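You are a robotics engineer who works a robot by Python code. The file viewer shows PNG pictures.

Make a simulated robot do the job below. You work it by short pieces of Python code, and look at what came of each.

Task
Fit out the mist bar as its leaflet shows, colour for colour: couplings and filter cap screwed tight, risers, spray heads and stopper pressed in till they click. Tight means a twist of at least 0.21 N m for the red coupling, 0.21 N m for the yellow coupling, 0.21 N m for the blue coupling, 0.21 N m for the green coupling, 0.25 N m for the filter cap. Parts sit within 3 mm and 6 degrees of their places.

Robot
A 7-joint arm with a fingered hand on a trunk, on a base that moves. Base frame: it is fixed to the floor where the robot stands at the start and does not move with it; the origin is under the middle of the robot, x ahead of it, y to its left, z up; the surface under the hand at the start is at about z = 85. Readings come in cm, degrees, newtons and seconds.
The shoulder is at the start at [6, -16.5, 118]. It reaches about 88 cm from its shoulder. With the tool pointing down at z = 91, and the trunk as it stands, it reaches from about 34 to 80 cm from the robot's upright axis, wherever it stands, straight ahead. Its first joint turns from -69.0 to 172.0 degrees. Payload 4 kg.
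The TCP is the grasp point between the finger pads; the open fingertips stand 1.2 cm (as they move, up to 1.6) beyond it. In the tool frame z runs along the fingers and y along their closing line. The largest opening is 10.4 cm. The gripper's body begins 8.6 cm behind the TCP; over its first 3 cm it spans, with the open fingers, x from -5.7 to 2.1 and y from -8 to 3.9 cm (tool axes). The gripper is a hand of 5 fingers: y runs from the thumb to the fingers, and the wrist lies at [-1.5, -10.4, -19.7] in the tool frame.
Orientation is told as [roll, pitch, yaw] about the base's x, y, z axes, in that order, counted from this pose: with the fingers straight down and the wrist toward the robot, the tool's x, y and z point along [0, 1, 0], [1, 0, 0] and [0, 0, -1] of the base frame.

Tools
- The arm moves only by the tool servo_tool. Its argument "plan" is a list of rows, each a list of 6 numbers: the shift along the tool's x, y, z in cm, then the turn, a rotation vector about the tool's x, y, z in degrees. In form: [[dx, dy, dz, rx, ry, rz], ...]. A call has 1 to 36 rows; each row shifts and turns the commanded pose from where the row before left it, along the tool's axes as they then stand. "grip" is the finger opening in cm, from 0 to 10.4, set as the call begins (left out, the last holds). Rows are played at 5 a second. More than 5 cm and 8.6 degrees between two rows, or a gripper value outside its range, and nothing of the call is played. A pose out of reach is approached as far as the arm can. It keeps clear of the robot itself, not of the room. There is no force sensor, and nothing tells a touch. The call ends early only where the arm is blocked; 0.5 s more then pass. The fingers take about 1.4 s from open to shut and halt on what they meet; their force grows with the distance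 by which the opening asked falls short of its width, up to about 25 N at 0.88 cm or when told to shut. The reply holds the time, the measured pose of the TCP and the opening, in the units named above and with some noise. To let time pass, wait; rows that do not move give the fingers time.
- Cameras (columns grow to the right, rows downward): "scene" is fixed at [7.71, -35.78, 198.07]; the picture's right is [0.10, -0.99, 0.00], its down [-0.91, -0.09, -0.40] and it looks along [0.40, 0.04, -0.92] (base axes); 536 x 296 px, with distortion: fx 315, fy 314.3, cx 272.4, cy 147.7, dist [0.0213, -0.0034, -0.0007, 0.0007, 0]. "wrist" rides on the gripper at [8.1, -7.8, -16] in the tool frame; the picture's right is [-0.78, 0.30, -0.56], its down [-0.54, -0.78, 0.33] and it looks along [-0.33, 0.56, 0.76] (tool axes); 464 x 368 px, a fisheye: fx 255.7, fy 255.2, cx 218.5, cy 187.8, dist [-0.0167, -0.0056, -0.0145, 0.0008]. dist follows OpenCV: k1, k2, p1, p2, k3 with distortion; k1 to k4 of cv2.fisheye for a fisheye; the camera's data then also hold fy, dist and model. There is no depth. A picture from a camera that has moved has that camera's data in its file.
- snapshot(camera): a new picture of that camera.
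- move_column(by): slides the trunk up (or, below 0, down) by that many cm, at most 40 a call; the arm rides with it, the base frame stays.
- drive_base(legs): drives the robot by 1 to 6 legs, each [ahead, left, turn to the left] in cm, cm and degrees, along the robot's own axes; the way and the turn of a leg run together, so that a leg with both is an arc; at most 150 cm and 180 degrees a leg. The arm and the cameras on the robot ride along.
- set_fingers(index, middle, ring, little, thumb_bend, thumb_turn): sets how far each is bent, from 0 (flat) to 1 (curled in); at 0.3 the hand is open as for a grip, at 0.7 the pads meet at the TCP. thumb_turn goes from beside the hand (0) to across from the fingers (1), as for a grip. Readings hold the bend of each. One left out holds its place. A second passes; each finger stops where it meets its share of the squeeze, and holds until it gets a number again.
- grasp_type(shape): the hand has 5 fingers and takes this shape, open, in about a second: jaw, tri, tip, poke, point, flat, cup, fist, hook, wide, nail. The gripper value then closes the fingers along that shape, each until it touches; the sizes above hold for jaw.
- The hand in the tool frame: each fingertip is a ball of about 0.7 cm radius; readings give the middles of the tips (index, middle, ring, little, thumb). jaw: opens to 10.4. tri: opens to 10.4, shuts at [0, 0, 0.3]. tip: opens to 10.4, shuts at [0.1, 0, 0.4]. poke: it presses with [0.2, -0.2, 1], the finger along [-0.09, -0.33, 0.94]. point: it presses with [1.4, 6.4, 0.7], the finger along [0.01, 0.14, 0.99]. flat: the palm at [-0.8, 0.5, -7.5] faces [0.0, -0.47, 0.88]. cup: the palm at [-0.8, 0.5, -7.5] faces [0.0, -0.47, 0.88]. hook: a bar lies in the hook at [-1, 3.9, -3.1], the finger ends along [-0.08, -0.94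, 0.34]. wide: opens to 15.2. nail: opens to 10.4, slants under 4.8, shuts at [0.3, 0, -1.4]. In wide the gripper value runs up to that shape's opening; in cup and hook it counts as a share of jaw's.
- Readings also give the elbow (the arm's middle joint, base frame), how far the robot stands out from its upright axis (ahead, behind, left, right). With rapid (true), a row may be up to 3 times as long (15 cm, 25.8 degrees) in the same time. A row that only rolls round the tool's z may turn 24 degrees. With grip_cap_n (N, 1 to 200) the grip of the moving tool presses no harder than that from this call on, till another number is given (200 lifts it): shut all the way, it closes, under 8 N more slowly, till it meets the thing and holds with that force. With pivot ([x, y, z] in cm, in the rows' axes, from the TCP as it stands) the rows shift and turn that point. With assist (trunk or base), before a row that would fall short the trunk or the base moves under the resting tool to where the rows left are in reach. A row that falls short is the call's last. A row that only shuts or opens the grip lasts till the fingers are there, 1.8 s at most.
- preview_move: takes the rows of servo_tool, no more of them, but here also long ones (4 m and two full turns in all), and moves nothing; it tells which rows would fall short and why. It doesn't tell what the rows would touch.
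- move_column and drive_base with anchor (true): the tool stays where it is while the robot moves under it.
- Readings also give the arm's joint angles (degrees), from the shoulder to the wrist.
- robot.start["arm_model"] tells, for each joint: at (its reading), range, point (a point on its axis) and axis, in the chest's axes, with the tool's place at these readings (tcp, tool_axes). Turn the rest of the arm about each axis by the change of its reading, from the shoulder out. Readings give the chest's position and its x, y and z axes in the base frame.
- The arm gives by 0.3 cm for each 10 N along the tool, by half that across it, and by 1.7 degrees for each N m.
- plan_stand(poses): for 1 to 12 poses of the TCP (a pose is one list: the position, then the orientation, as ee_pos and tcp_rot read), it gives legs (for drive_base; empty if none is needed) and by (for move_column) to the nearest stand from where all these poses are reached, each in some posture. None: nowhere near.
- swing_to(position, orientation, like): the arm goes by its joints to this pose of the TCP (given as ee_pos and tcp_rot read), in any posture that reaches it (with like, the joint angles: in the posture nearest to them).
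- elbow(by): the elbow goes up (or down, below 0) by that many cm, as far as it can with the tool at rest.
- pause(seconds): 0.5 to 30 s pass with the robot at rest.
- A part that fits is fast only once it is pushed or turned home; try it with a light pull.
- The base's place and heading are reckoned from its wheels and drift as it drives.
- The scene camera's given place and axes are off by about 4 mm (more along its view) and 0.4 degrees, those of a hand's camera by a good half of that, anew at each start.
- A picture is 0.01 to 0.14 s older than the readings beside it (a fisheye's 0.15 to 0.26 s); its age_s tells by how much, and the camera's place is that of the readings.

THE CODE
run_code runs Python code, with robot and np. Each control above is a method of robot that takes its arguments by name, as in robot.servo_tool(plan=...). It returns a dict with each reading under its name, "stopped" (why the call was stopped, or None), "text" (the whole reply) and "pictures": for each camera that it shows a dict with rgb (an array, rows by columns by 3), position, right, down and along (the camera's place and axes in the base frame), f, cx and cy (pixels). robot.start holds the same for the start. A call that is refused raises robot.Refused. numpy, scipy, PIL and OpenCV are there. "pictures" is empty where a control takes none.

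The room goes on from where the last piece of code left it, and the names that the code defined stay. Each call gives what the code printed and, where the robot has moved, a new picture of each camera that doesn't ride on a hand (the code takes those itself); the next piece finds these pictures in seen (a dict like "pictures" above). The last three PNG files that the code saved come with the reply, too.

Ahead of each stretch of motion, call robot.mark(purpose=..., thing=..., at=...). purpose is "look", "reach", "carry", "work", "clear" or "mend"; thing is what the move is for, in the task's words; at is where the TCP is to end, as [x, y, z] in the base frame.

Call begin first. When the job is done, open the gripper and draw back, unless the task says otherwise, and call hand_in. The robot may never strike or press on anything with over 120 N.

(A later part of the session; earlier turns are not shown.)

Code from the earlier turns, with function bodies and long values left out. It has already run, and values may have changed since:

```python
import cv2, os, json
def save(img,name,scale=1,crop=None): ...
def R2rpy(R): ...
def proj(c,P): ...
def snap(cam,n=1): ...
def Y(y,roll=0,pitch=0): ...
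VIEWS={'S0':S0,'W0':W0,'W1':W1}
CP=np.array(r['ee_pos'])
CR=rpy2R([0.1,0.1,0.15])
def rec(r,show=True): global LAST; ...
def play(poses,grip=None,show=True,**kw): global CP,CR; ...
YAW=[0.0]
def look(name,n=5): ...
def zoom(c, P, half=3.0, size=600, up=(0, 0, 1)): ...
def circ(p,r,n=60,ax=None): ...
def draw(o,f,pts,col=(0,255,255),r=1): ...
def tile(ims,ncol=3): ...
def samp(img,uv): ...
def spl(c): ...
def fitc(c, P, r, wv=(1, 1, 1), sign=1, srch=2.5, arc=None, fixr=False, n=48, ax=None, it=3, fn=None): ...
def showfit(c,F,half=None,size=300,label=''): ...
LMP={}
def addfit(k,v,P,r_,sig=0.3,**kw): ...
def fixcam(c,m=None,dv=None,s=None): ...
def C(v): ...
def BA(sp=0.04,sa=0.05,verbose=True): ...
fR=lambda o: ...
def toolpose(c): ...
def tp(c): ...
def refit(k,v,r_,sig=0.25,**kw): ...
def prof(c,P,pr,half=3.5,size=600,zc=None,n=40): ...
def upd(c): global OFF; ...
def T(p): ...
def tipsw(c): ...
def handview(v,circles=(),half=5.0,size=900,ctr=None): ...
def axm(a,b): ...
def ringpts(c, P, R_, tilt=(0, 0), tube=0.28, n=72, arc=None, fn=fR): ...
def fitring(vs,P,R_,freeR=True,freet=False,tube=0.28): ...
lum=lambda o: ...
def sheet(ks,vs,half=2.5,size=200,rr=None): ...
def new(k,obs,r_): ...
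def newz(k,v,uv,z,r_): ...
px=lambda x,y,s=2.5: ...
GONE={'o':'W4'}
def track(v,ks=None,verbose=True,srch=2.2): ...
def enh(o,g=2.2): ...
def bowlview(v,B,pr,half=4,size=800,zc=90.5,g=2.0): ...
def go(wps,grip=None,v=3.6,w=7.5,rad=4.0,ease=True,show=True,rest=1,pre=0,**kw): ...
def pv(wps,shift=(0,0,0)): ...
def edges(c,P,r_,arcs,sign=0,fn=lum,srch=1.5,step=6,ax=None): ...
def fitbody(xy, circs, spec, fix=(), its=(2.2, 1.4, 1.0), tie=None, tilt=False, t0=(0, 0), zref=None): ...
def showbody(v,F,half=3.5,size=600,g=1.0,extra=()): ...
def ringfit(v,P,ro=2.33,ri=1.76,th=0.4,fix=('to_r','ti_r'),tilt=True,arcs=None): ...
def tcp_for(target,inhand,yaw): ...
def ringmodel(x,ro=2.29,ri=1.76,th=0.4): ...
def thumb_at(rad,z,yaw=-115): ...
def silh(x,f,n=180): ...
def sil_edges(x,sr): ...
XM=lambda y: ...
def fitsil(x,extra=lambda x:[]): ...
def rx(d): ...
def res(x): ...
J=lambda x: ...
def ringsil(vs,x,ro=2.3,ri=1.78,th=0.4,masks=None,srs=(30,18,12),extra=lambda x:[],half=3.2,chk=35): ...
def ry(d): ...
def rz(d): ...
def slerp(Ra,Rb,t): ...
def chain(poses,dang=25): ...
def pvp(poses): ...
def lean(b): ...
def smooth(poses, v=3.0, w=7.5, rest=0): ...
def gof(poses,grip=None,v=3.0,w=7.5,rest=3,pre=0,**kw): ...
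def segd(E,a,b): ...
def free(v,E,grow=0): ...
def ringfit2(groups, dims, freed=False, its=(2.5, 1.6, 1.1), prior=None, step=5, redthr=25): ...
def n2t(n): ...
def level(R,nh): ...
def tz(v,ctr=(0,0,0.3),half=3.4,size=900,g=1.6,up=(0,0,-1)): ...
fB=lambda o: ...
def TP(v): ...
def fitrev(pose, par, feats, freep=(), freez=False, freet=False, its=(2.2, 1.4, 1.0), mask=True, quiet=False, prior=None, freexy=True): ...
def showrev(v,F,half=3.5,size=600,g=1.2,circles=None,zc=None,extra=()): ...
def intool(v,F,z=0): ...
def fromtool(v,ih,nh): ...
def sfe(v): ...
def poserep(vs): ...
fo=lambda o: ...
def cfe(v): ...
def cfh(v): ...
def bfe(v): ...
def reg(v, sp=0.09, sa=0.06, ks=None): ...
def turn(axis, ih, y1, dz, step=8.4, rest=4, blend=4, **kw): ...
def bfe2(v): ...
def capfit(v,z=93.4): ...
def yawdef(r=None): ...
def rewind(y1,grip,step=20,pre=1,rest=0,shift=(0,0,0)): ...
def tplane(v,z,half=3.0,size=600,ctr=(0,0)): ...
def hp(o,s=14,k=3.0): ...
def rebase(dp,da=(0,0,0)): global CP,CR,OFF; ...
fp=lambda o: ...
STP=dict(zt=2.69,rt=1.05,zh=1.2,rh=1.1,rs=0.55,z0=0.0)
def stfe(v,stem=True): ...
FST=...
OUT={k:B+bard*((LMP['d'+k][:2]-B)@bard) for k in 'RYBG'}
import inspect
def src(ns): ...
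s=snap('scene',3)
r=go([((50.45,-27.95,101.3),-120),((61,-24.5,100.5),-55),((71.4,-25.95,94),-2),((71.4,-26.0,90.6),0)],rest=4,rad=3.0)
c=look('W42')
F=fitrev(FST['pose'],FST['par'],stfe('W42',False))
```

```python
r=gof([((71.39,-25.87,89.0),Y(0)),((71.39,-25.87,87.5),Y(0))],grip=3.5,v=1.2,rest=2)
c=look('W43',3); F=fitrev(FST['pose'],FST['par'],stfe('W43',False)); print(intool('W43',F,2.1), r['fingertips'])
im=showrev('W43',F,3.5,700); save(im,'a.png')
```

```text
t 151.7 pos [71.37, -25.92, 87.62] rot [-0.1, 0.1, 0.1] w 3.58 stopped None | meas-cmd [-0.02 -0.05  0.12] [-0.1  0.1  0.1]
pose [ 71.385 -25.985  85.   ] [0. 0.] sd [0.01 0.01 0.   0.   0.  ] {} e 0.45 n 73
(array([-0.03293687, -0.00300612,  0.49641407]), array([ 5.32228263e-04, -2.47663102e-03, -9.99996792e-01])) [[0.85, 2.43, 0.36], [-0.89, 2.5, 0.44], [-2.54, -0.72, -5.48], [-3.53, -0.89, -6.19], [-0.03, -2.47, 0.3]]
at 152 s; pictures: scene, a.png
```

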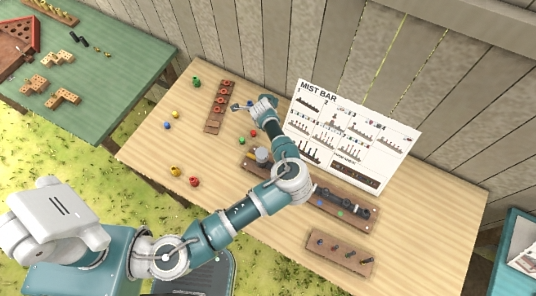

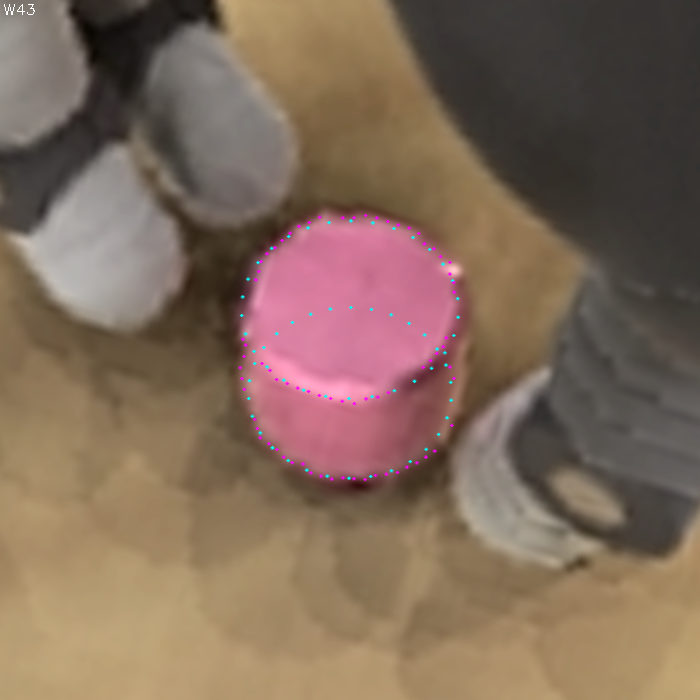

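```python
r=play([(CP+[0,0,-0.15],CR)]*5,grip=0,grip_cap_n=6)
c=look('W44',3); F=fitrev(FST['pose'],FST['par'],stfe('W44',False),freet=False); print(intool('W44',F,2.1), r['fingertips'])
im=showrev('W44',F,3.5,700); save(im,'a.png')
```

```text
t 153.2 pos [71.38, -26.04, 87.44] rot [-0.1, 0.1, 0.1] w 1.68 stopped None | meas-cmd [-0.01 -0.17  0.09] [-0.1  0.1  0.1]
pose [ 71.31  -26.101  85.   ] [0. 0.] sd [0.02 0.01 0.   0.   0.  ] {} e 0.31 n 31
(array([-0.0377752 , -0.07842294,  0.40169602]), array([-8.38932521e-04, -1.96442326e-03, -9.99997719e-01])) [[0.98, 1.45, 0.43], [-0.84, 1.51, 0.42], [-2.49, -0.75, -5.72], [-3.61, -0.82, -6.39], [-0.03, -1.54, 0.3]]
at 153 s; pictures: scene, a.png
```

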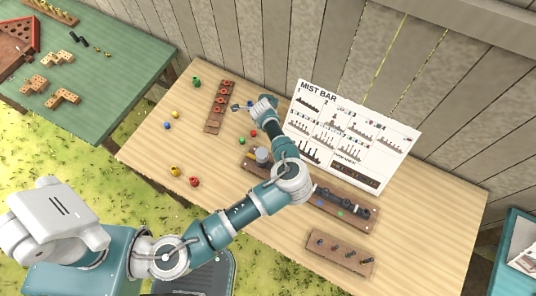

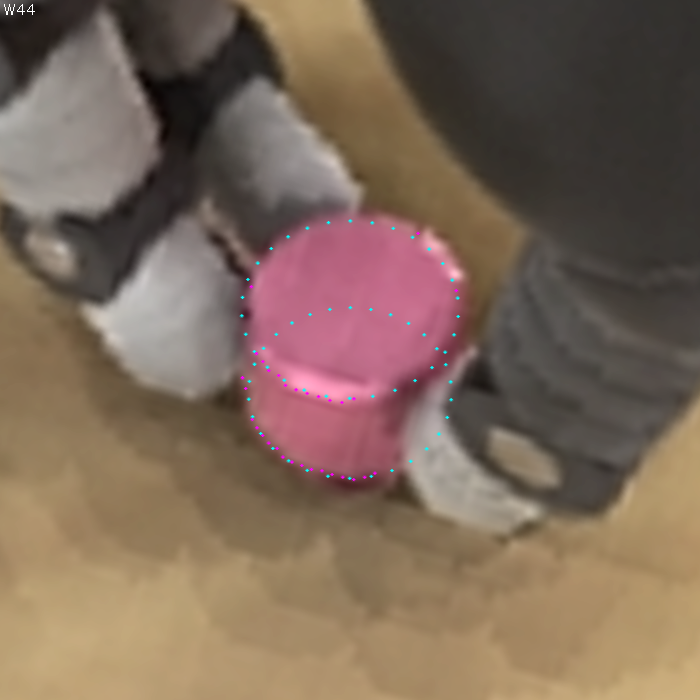

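```python
GONE['stp']='W43'
robot.mark(purpose='carry',thing='stopper',at=[34.86,-65.32,92.7])
r=go([((71.39,-25.87,94.5),0),((60,-25.5,101.5),-15),((47.5,-35,102),-35),((35.6,-63.3,100.5),-60),((34.86,-65.25,96.5),-60)],rest=4,rad=4.0,grip_cap_n=10)
c=look('W45'); track('W45',srch=3); reg('W45'); poserep(['W45']); print(r['joint angles'],r['fingertips'],r['chest position'])
save(c['rgb'],'a.png',2.5)
o,f,_=zoom(C('W45'),[34.86,-65.32,92.5],3.5,900); save(enh(o,1.7),'b.png')
```

```text
t 158.9 pos [34.76, -65.38, 96.33] rot [0.2, -0.2, -60.1] w 1.56 stopped None | meas-cmd [-0.1  -0.13 -0.17] [-0.07 -0.27 -0.1 ]
W45 dB(2.0) dG(2.8) sc3(1.6) sc4(1.8)
W45 true-cmd [-0.14 -0.11 -0.18] [ 0.04 -0.21 -0.11] | read-cmd [-0.1  -0.13 -0.17]
[126.7, 119.1, -108.1, 94.6, -128.0, 75.1, -143.8] [[0.76, 1.26, 0.44], [-0.97, 1.47, 0.31], [-2.48, -0.47, -6.53], [-3.7, -0.61, -6.95], [-0.01, -1.48, 0.31]] [6.03, 4.47, 117.69]
at 159 s; pictures: scene, a.png, b.png
```

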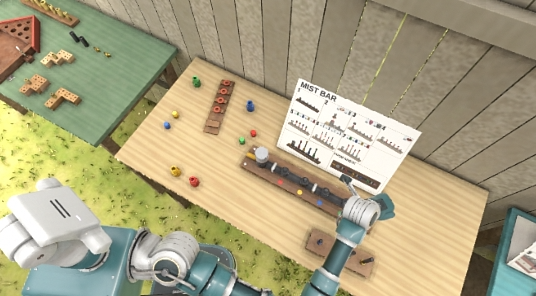

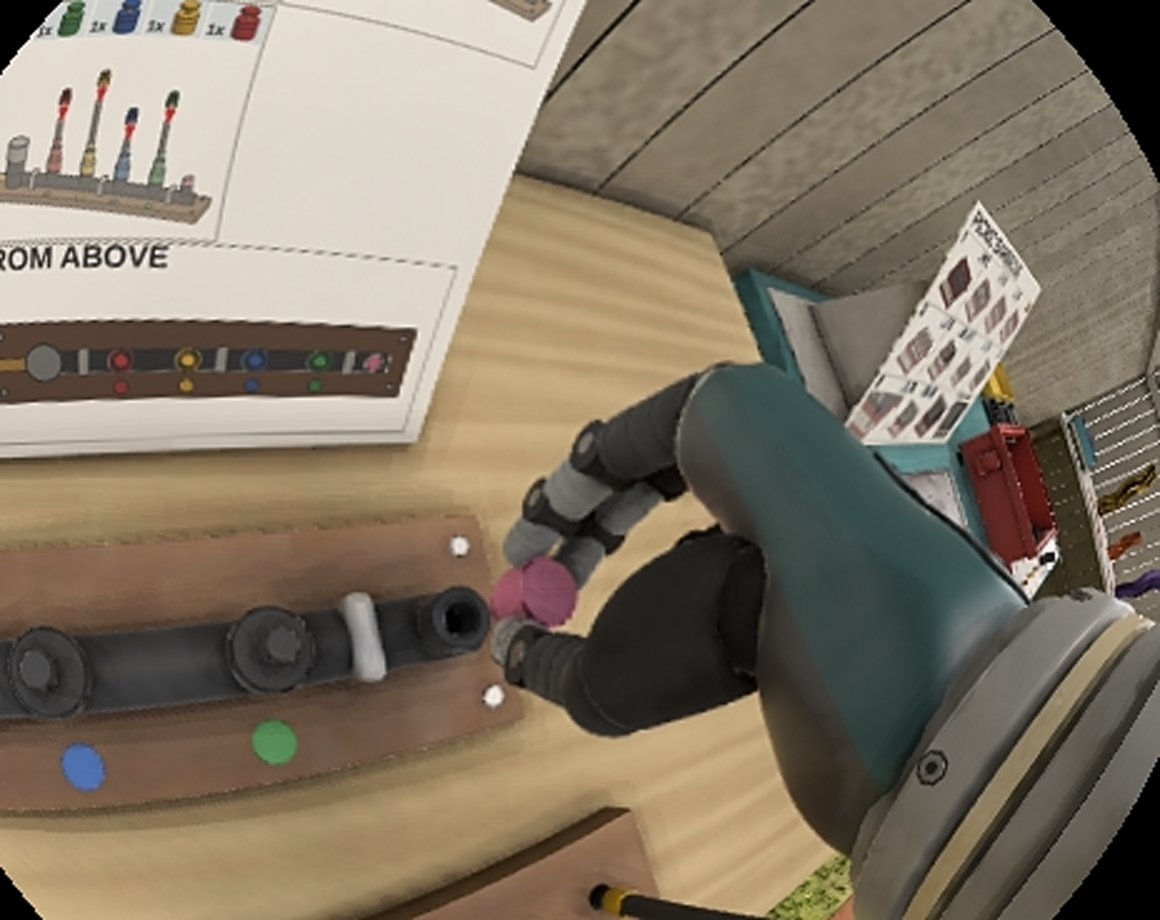

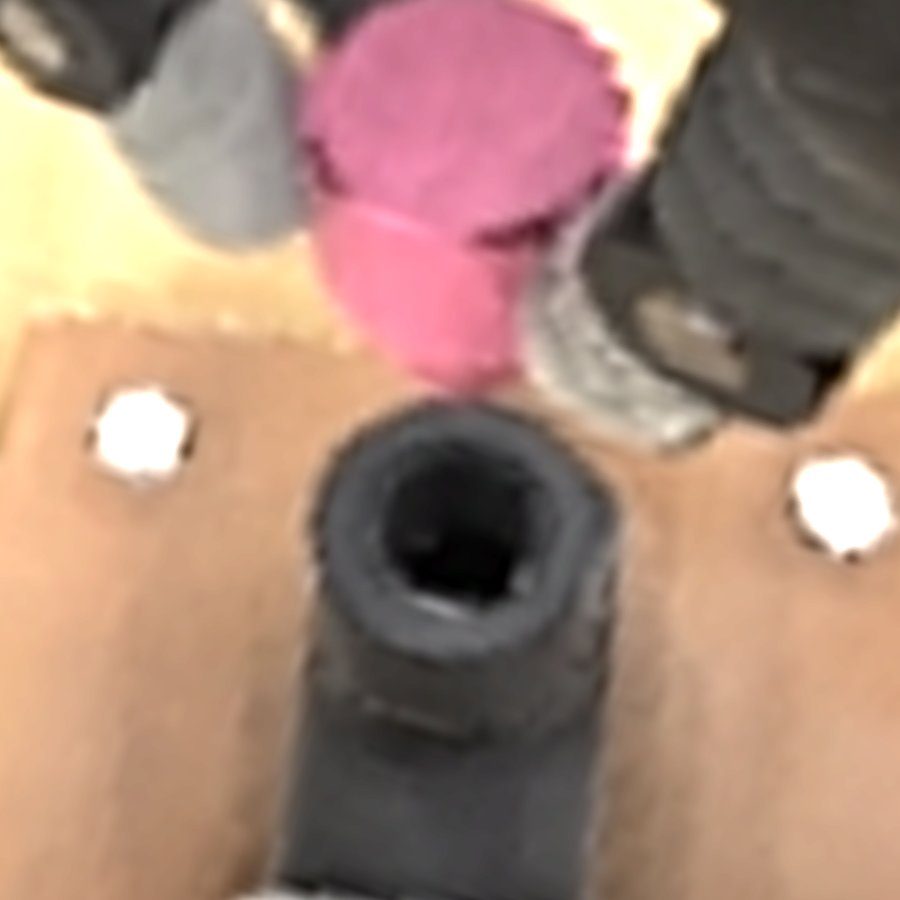

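```python
BA(sp=0.085,sa=0.07,verbose=False); poserep(['W45'])
fP=lambda o:o[...,0]-o[...,1]
x=fromtool('W45',(-0.1,-0.1,2.5),(0,0,-1))
def stf2(v): return [('c',v,'zt','rt',[(100,260)],1,fP),('c',v,'zt','rt',[(-60,60)],-1,lambda o:o[...,0]-o[...,2]),('s',v,(1.4,2.3),'rh',(-1,1),1,fP),('c',v,'zh','rh',[(-70,-25)],1,fP),('c',v,'z0','rs',[(-50,50)],1,fP)]
F=fitrev(x,FST['par'],stf2('W45'),freet=True,freez=False,mask=False,its=(3,2,1.4,1))
print(intool('W45',F,0),intool('W45',F,2.1))
a=showrev('W45',F,2.2,800,1.5)
c=C('W45'); o,f,_=zoom(c,F['pose'][:3]+[0,0,1.3],2.2,800); 
save(np.hstack([a,enh(o,1.5)]),'a.png')
ims=[tz(v,half=2.4,size=600)[0] for v in ['W43','W44','W45']]; save(tile(ims),'b.png')
```

```text
W45 true-cmd [-0.09  0.01 -0.19] [ 0.04 -0.21 -0.11] | read-cmd [-0.1  -0.13 -0.17]
pose [ 34.748 -65.407  93.81 ] [ 1.7 -0.9] sd [0.04 0.03 0.   0.92 1.1 ] {} e 0.35 n 63
(array([-0.11071404,  0.13497101,  2.50026239]), array([-0.02492147,  0.01933958, -0.99950233])) (array([-0.16304914,  0.17558412,  0.40130751]), array([-0.02492147,  0.01933958, -0.99950233]))
at 159 s; pictures: a.png, b.png
```

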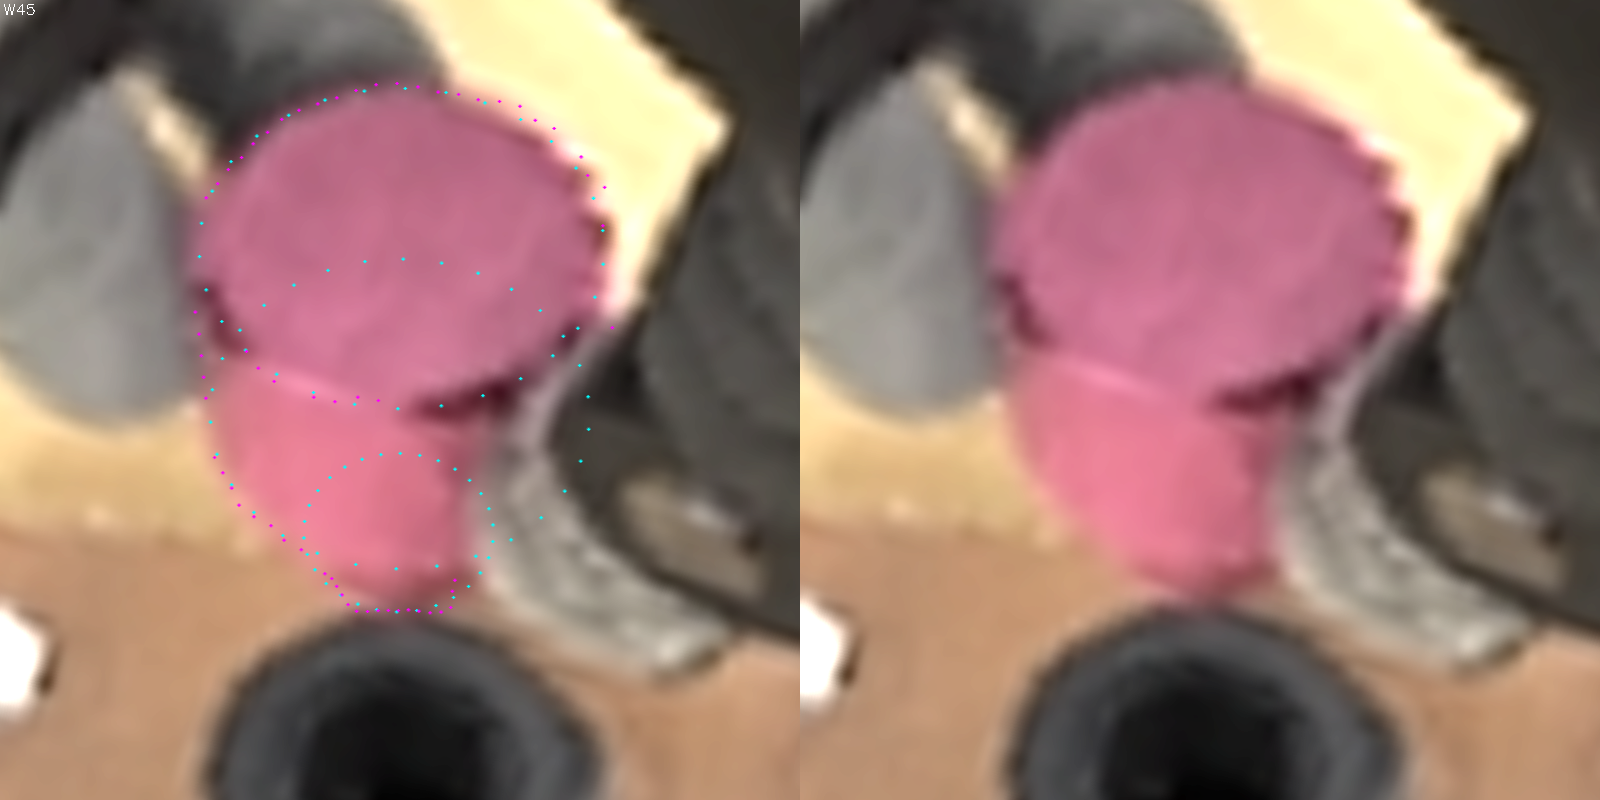

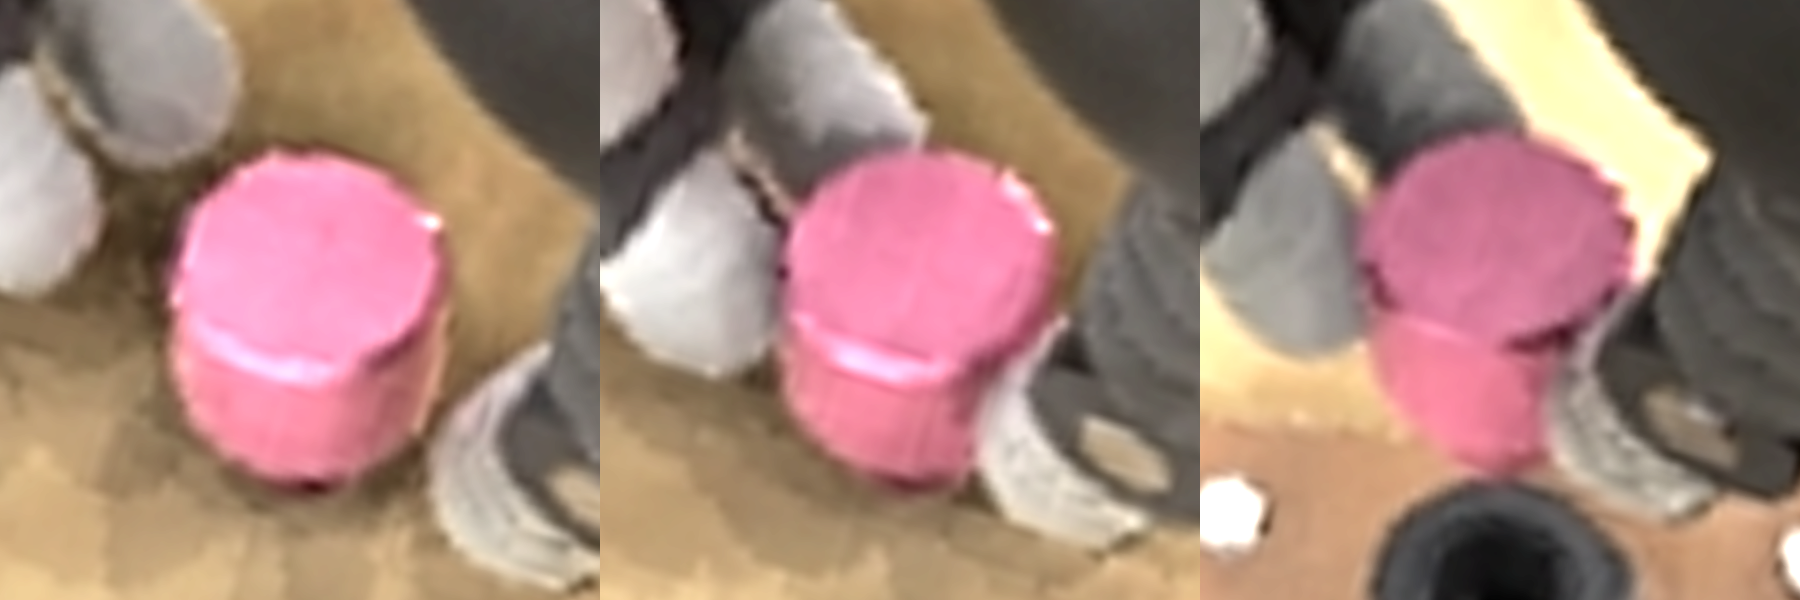

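```python
def sees(P,minang=0.3):
    out=[]
    for v in VIEWS:
        if v[0]!='W': continue
        c=C(v); uv=proj(c,np.array(P,float)); d=c['position']-P
        if 8<uv[0]<456 and 8<uv[1]<360 and np.hypot(uv[0]-218,uv[1]-188)<250 and free(v,uv[None],4)[0]: out.append((v,round(float(np.linalg.norm(d)),1),round(float(np.degrees(np.arcsin(d[2]/np.linalg.norm(d))))),round(float(np.degrees(np.arctan2(d[1],d[0]))))))
    return out
print(sees(LMP['sock']))
vs=[s[0] for s in sees(LMP['sock'])]
ims=[]
for v in vs:
    o,f,_=zoom(C(v),[34.86,-65.32,90.8],2.6,400); o=enh(o,1.7); draw(o,f,circ([34.86,-65.32,91.3],1.15,24)); cv2.putText(o,v,(3,14),0,0.5,(255,255,255),1); ims.append(o)
save(tile(ims,4),'a.png')
```

```text
[('W9', 53.2, 22, 59), ('W10', 52.7, 20, 59), ('W11', 52.6, 20, 59), ('W11b', 52.6, 20, 59), ('W12', 51.0, 24, 56), ('W13', 51.2, 24, 56), ('W14', 51.0, 22, 55), ('W14b', 51.0, 22, 55), ('W15', 53.7, 20, 56), ('W16', 56.8, 24, 61), ('W17', 56.3, 12, 53), ('W18', 57.6, 16, 53), ('W19', 52.8, 24, 70), ('W20', 52.5, 23, 70), ('W21', 52.1, 22, 70), ('W32', 51.7, 24, 56), ('W40', 51.8, 22, 57), ('W41', 51.7, 22, 56), ('W45', 23.7, 62, 74)]
at 159 s; pictures: a.png
```

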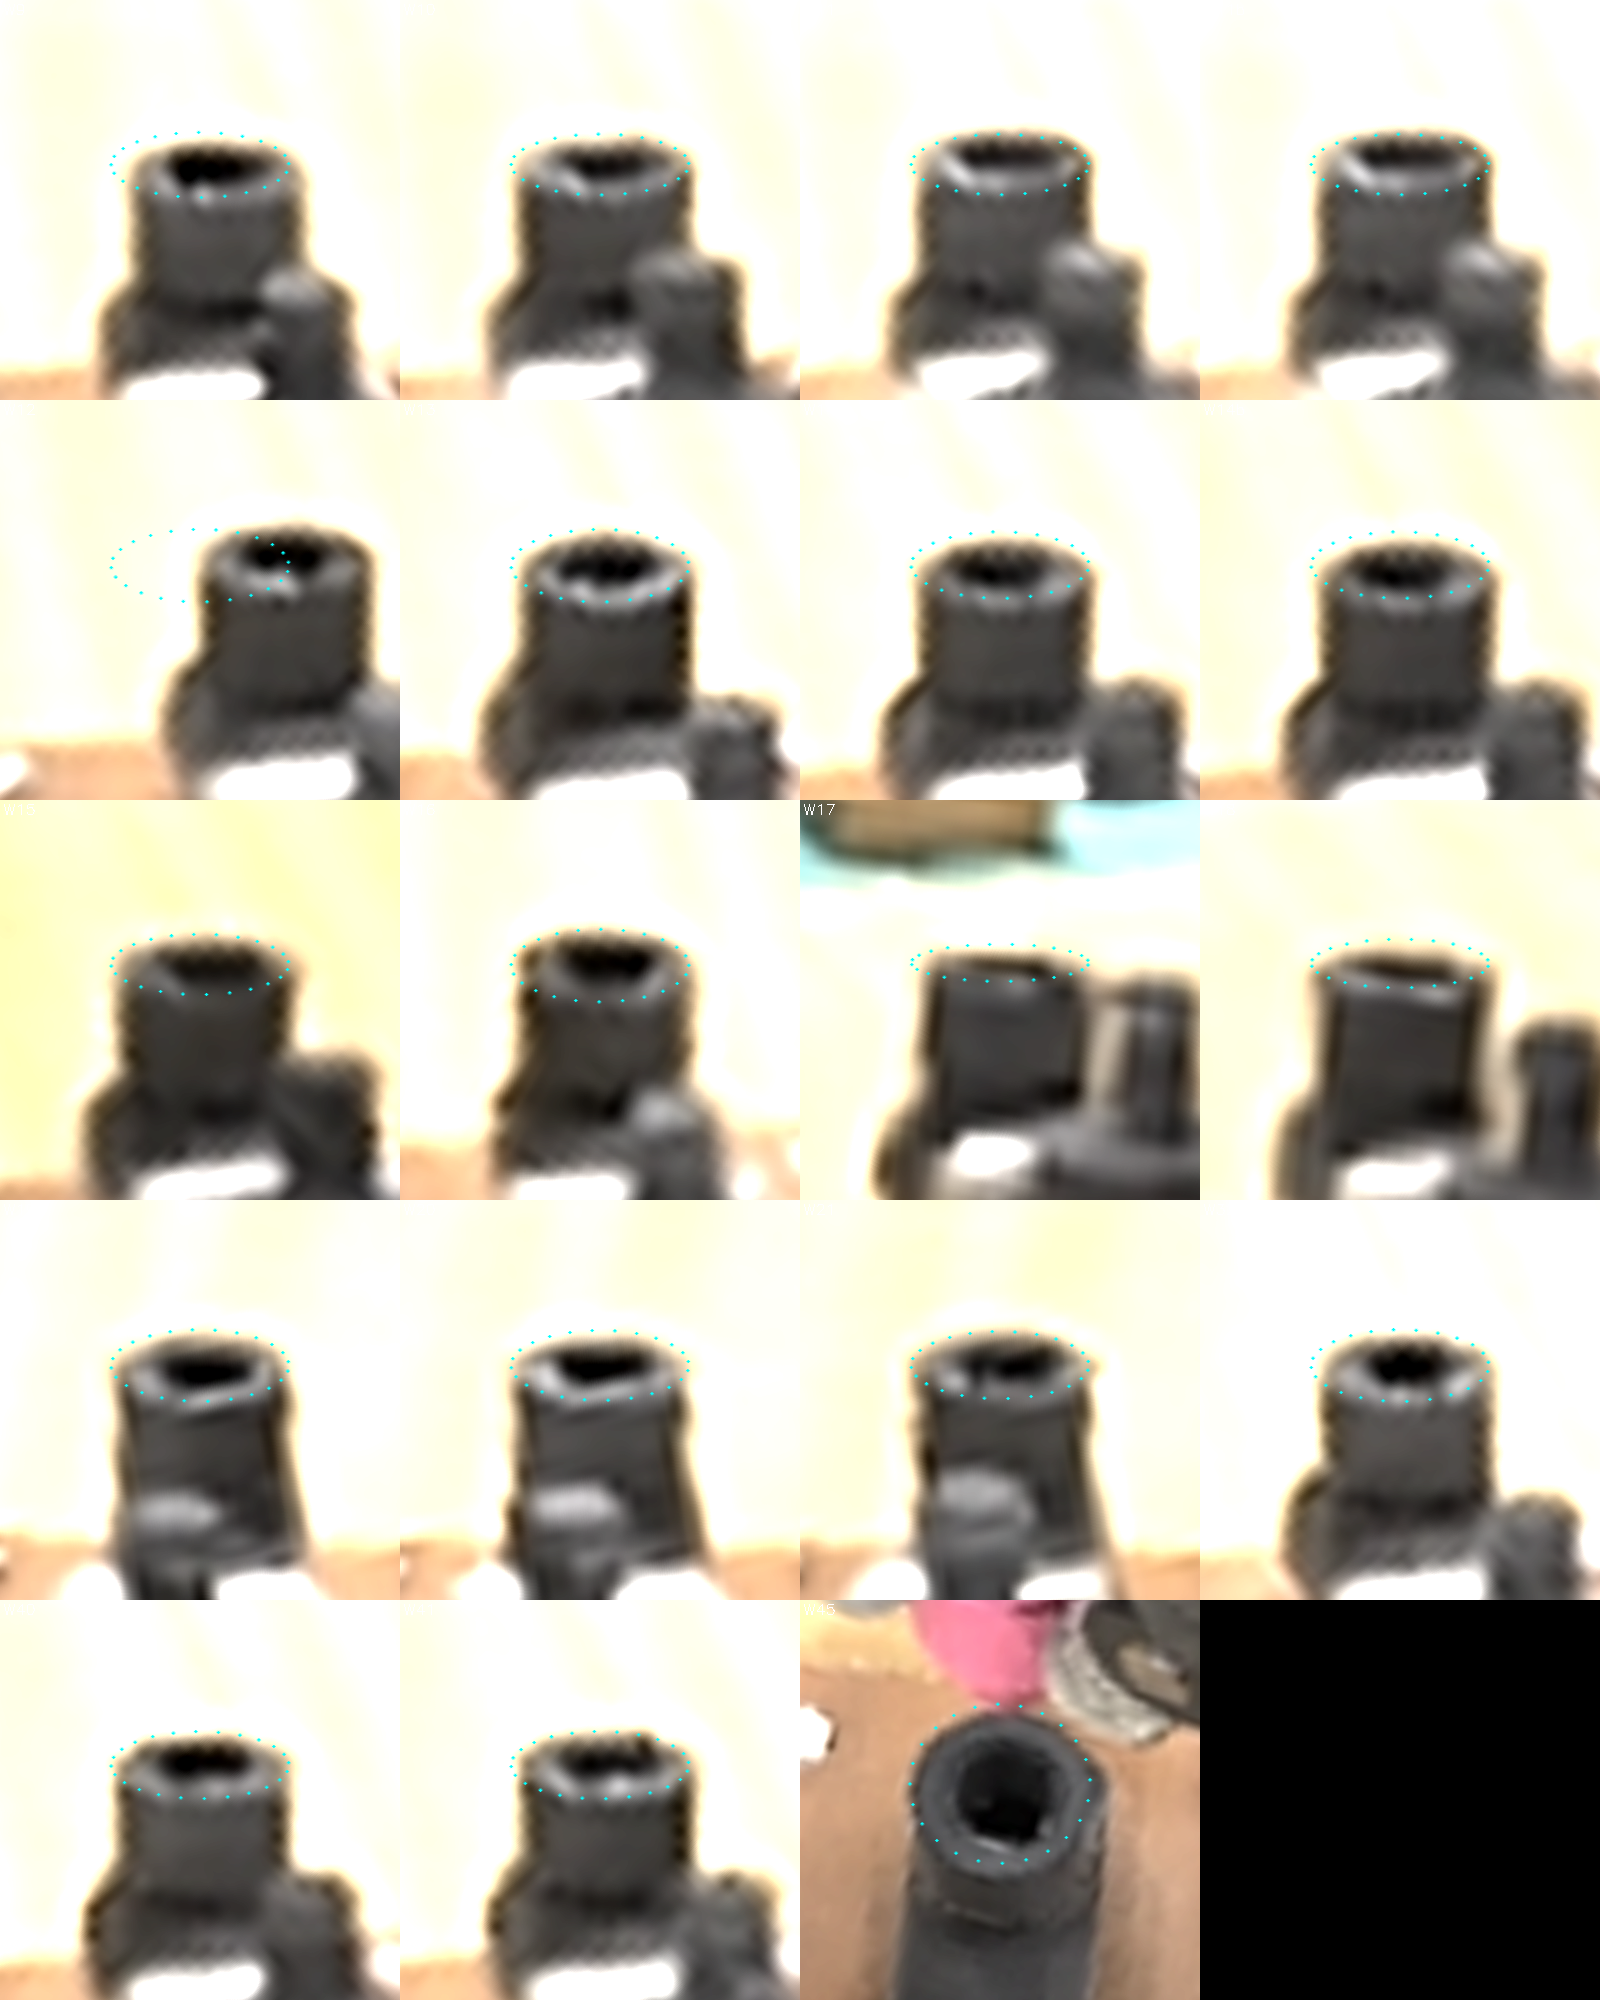

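```python
far=['W10','W11b','W13','W14b','W16','W19','W20','W32','W40','W41']
fe=[('c',v,0.0,'ro',[(110,250)],-1) for v in far]+[('s',v,(-1.0,-0.2),'ro',(-1,1),-1) for v in far]+[('c','W45',0.0,'ro',[(120,250)],-1),('c','W45',0.0,'ro',[(-70,70)],1),('s','W45',(-0.8,-0.2),'ro',(-1,),-1)]*3
FS=fitrev([34.87,-65.25,91.25,0,0],dict(ro=1.15,ri=0.62),fe,freep=['ro'],freez=True)
FS1=fitrev(FS['pose'],FS['par'],[('c','W45',0.0,'ro',[(120,250)],-1),('c','W45',0.0,'ro',[(-70,70)],1),('c','W45',0.0,'ro',[(70,120)],0)],freep=['ro'])
FS2=fitrev(FS['pose'],FS['par'],[('c','W45',-0.12,'ri',[(-100,100)],-1)],freep=['ri'])
ims=[showrev('W45',FS1,1.8,600,2.2),showrev('W45',FS2,1.8,600,2.2)]
for k in 'GB':
    o,f,_=zoom(C('W45'),np.r_[OUT[k][:2],91.2],2.6,600); o=enh(o,2.2); draw(o,f,circ(np.r_[OUT[k][:2],90.6],1.5,24)); draw(o,f,circ(np.r_[OUT[k][:2],92.6],0.5,24)); ims.append(o)
save(tile(ims,2),'a.png')
```

```text
pose [ 34.856 -65.192  91.276] [0. 0.] sd [0.01 0.01 0.02 0.   0.  ] {'ro': 1.17} e 0.28 n 463
pose [ 34.788 -65.178  91.276] [0. 0.] sd [0.02 0.02 0.   0.   0.  ] {'ro': 1.19} e 0.59 n 46
pose [ 34.866 -65.134  91.276] [0. 0.] sd [0.02 0.03 0.   0.   0.  ] {'ri': 0.6} e 0.11 n 32
at 159 s; pictures: a.png
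```

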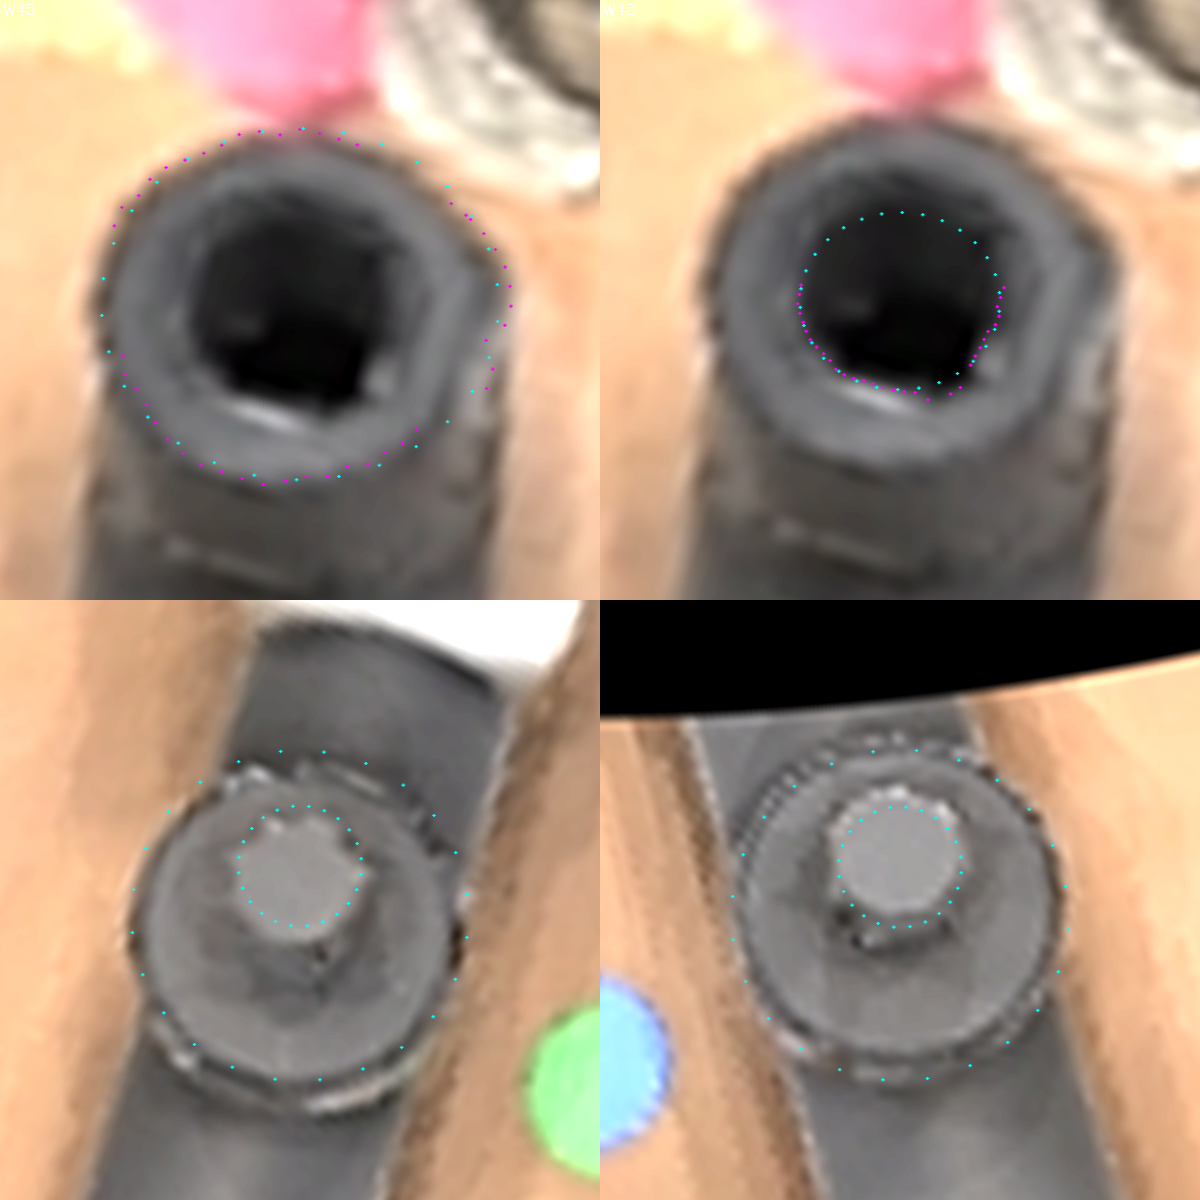

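```python
def corr(v,Pnow,Pgoal,n=None,k=1.0):
    # commanded pose that takes the held point Pnow (seen in view v) to Pgoal and turns its axis n upright
    p,R=TP(v); c=VIEWS[v]; Q=np.eye(3)
    if n is not None: Q=slerp(np.eye(3),level(np.eye(3),np.array(n,float)),k)
    p1=np.array(Pgoal,float)+Q@(p-np.array(Pnow,float))
    return c['CP']+(p1-p),Q@c['CR']
SOCK=np.array([34.86,-65.17,91.28]); LMP['sock']=SOCK.copy()
p1,R1=corr('W45',F['pose'][:3],SOCK+[0,0,0.45],axm(*F['pose'][3:5])[:,2],0.7); print(p1,R2rpy(R1))
r=gof([(p1,R1)],v=1.0,rest=3)
c=look('W46'); track('W46',srch=3); reg('W46'); poserep(['W46'])
ih,nh=intool('W45',F,0); F2=fitrev(fromtool('W46',ih,nh),FST['par'],stf2('W46'),freet=True,mask=False,its=(2,1.4,1)); print(intool('W46',F2,0))
FS2=fitrev(np.r_[SOCK,0,0],FS['par'],[('c','W46',-0.12,'ri',[(-70,70)],-1),('c','W46',0.0,'ro',[(-90,70)],1)])
save(np.hstack([showrev('W46',F2,2.4,800,1.6),showrev('W46',FS2,2.4,800,1.9)]),'a.png')
```

```text
[ 34.99956617 -64.96117523  94.41577127] [ -1.1433874   -0.72227001 -59.9927929 ]
t 160.4 pos [34.96, -65.01, 94.28] rot [-0.8, -0.9, -60.1] w 1.57 stopped None | meas-cmd [-0.04 -0.05 -0.14] [ 0.02 -0.39 -0.1 ]
W46 dB(0.1) dG(0.3) sc3(0.3) sc4(0.3)
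W46 true-cmd [ 0.1  -0.03 -0.21] [ 0.1  -0.36 -0.06] | read-cmd [-0.04 -0.05 -0.14]
pose [ 34.96  -65.232  91.711] [-0.   2.1] sd [0.03 0.02 0.   0.63 0.74] {} e 0.31 n 70
(array([-0.20566229,  0.10712939,  2.50115757]), array([ 0.01783816,  0.03136628, -0.99934877]))
pose [ 34.842 -65.228  91.28 ] [0. 0.] sd [0.02 0.02 0.   0.   0.  ] {} e 0.41 n 27
at 160 s; pictures: scene, a.png
```

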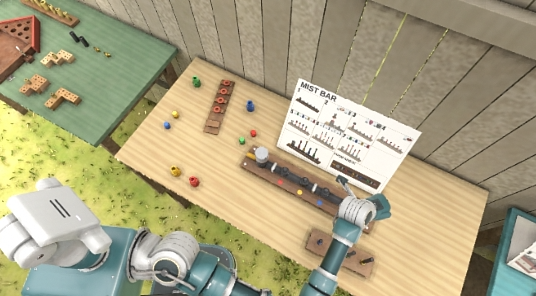

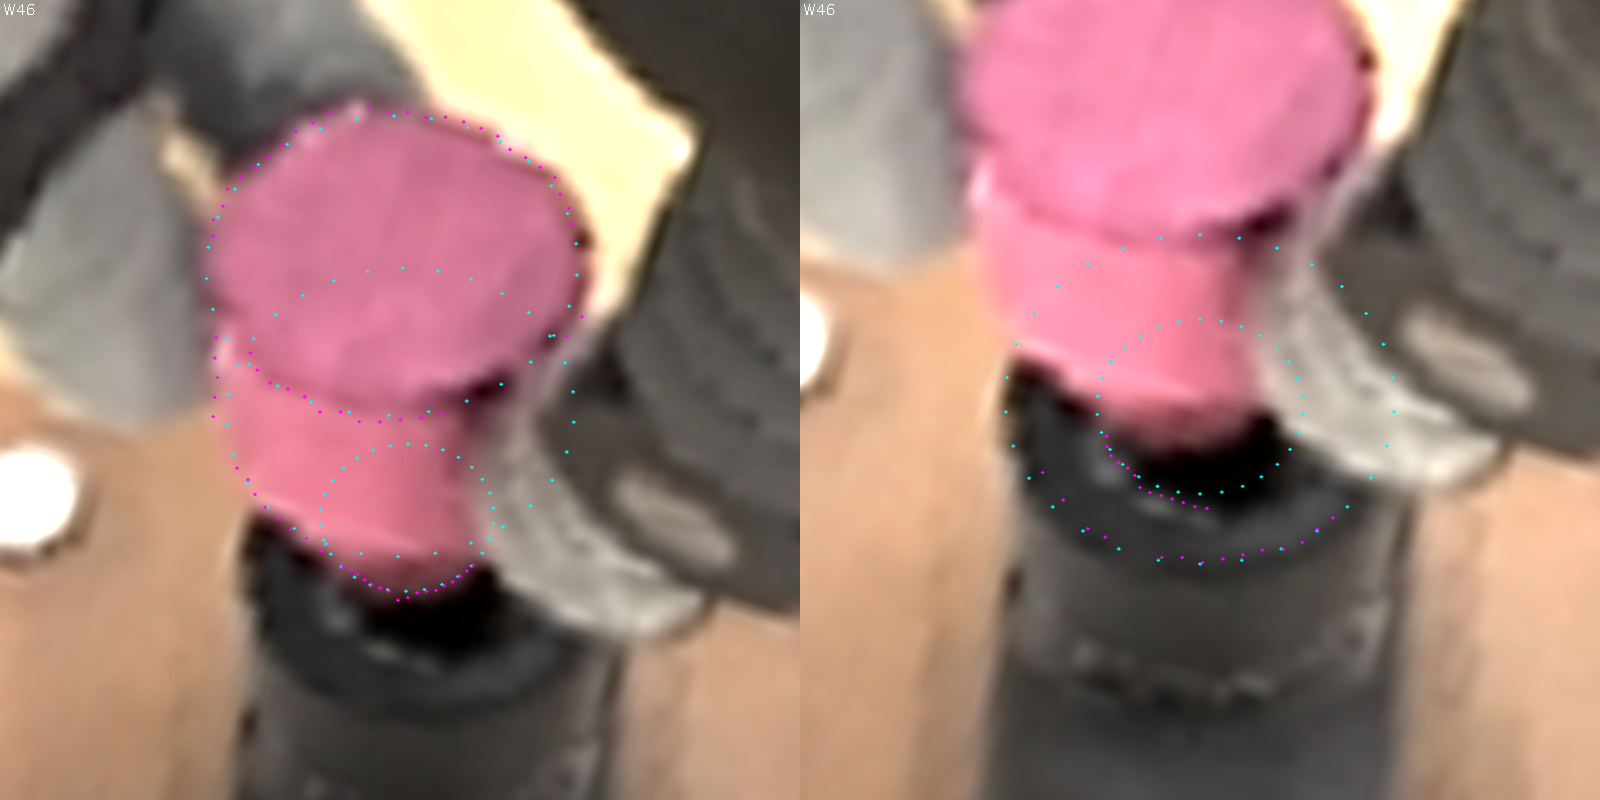

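```python
p1=CP+[-0.15,0.04,-0.15]; Rl=ry(-0.8)@CR if 'ry' in globals() else CR
r=play([(p1,Rl),(p1+[0,0,-0.25],Rl),(p1+[0,0,-0.55],Rl),(p1+[0,0,-0.85],Rl),(p1+[0,0,-1.1],Rl)]+[(p1+[0,0,-1.1],Rl)]*3)
c=look('W47'); track('W47',srch=3); reg('W47'); poserep(['W47'])
F2=fitrev(fromtool('W47',ih,nh),FST['par'],stf2('W47')[:4],freet=True,mask=False,its=(2,1.4,1)); print(intool('W47',F2,0),r['fingertips'])
save(np.hstack([showrev('W47',F2,2.4,800,1.6,extra=[(SOCK,1.17)])]),'a.png')
```

```text
t 162.1 pos [34.89, -65.04, 93.16] rot [-0.5, -1.0, -60.1] w 1.56 stopped None | meas-cmd [ 0.04 -0.12 -0.01] [ 0.08  0.1  -0.1 ]
W47 dB(0.7) dG(0.8) sc3(0.2)
W47 true-cmd [ 0.09 -0.09 -0.16] [ 0.13 -0.15 -0.04] | read-cmd [ 0.04 -0.12 -0.01]
pose [ 34.961 -65.466  90.507] [-5.7 -2.3] sd [0.05 0.08 0.   1.87 1.64] {} e 0.32 n 49
(array([-0.19520122,  0.35344148,  2.50476486]), array([ 0.00992642, -0.08743214, -0.99612102])) [[0.76, 1.26, 0.44], [-0.86, 1.41, 0.45], [-2.48, -0.47, -6.53], [-3.7, -0.61, -6.95], [0.03, -1.62, 0.32]]
at 162 s; pictures: scene, a.png
```

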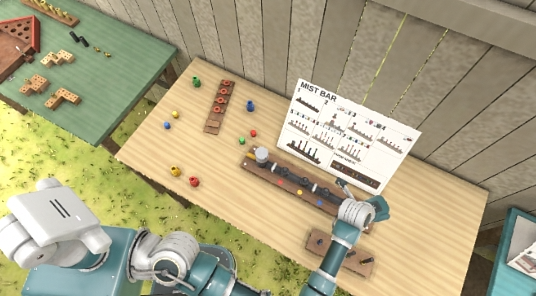

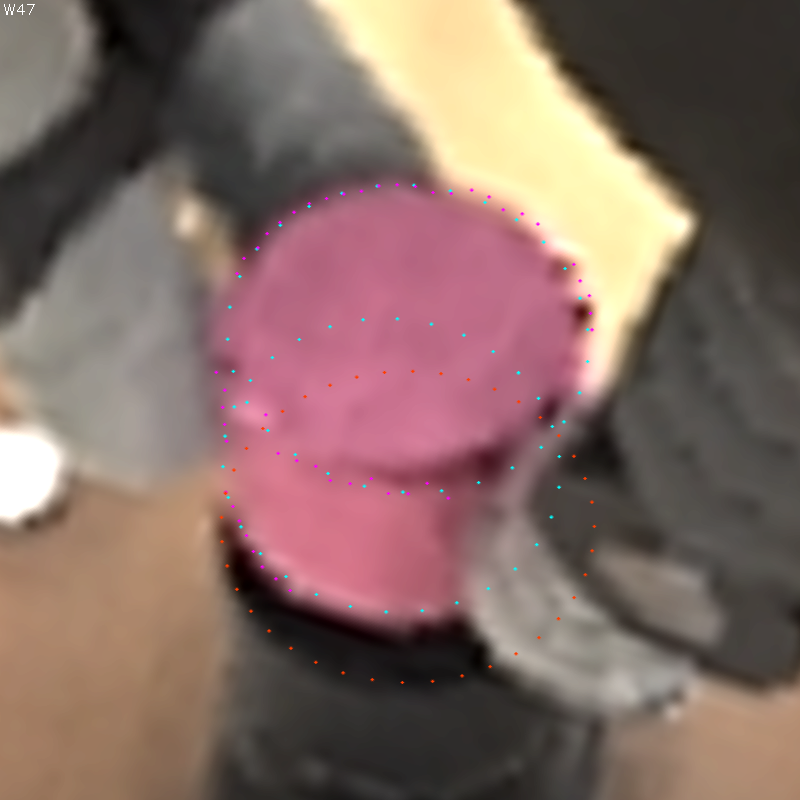

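```python
robot.mark(purpose='work',thing='stopper',at=[34.86,-65.1,92.4])
p1=CP+[-0.04,0.02,0]
r=play([(p1,CR),(p1+[0,0,-0.15],CR),(p1+[0,0,-0.4],CR),(p1+[0,0,-0.65],CR),(p1+[0,0,-0.85],CR)]+[(p1+[0,0,-0.85],CR)]*3,grip_cap_n=22)
c=look('W48'); track('W48',srch=3); reg('W48'); poserep(['W48']); print(r['fingertips'])
def stshow(v,zs=0.0):
    Fm=dict(pose=np.r_[SOCK-[0,0,1.22-zs],0,0],par=FST['par'],feats=stf2(v)[:4],D=[]); return showrev(v,Fm,2.4,800,1.6,extra=[(SOCK,1.17)])
save(stshow('W48'),'a.png')
```

```text
t 163.8 pos [34.78, -64.94, 92.54] rot [-0.4, -1.2, -60.2] w 1.28 stopped None | meas-cmd [-0.03 -0.04  0.22] [-0.04 -0.08 -0.2 ]
W48 dB(0.7) dG(0.7) sc3(1.1)
W48 true-cmd [ 0.06 -0.13  0.12] [ 0.05 -0.12 -0.09] | read-cmd [-0.03 -0.04  0.22]
[[0.91, 1.19, 0.35], [-0.93, 1.29, 0.42], [-2.48, -0.47, -6.53], [-3.7, -0.61, -6.95], [0.01, -1.5, 0.27]]
at 164 s; pictures: scene, a.png
```

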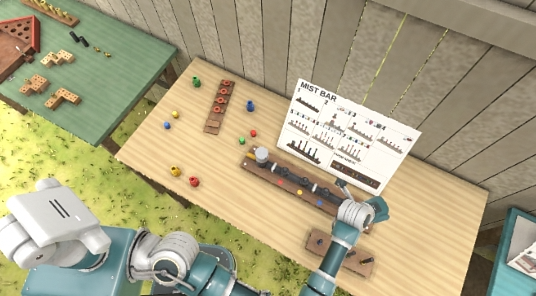

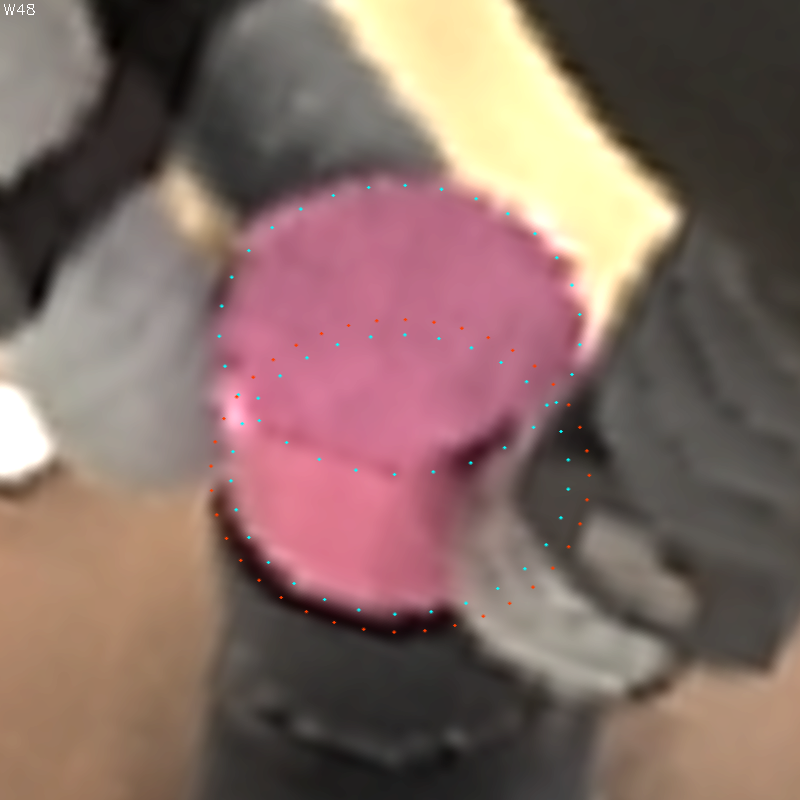

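```python
p1=CP.copy()
r=play([(p1+[0,0,-0.2],CR),(p1+[0,0,-0.35],CR)]+[(p1+[0,0,-0.35],CR)]*2)
c=look('W49'); track('W49',srch=3); reg('W49'); poserep(['W49']); print(r['fingertips'])
save(np.hstack([stshow('W48'),stshow('W49')]),'a.png')
```

```text
t 164.7 pos [34.8, -64.94, 92.49] rot [-0.3, -1.4, -60.2] w 1.29 stopped None | meas-cmd [-0.01 -0.04  0.52] [-0.17 -0.27 -0.19]
W49 dB(0.4) dG(0.7) sc3(0.5)
W49 true-cmd [ 0.08 -0.13  0.44] [-0.23 -0.41 -0.06] | read-cmd [-0.01 -0.04  0.52]
[[0.91, 1.19, 0.35], [-0.93, 1.29, 0.42], [-2.48, -0.47, -6.53], [-3.7, -0.61, -6.95], [0.01, -1.5, 0.27]]
at 165 s; pictures: scene, a.png
```

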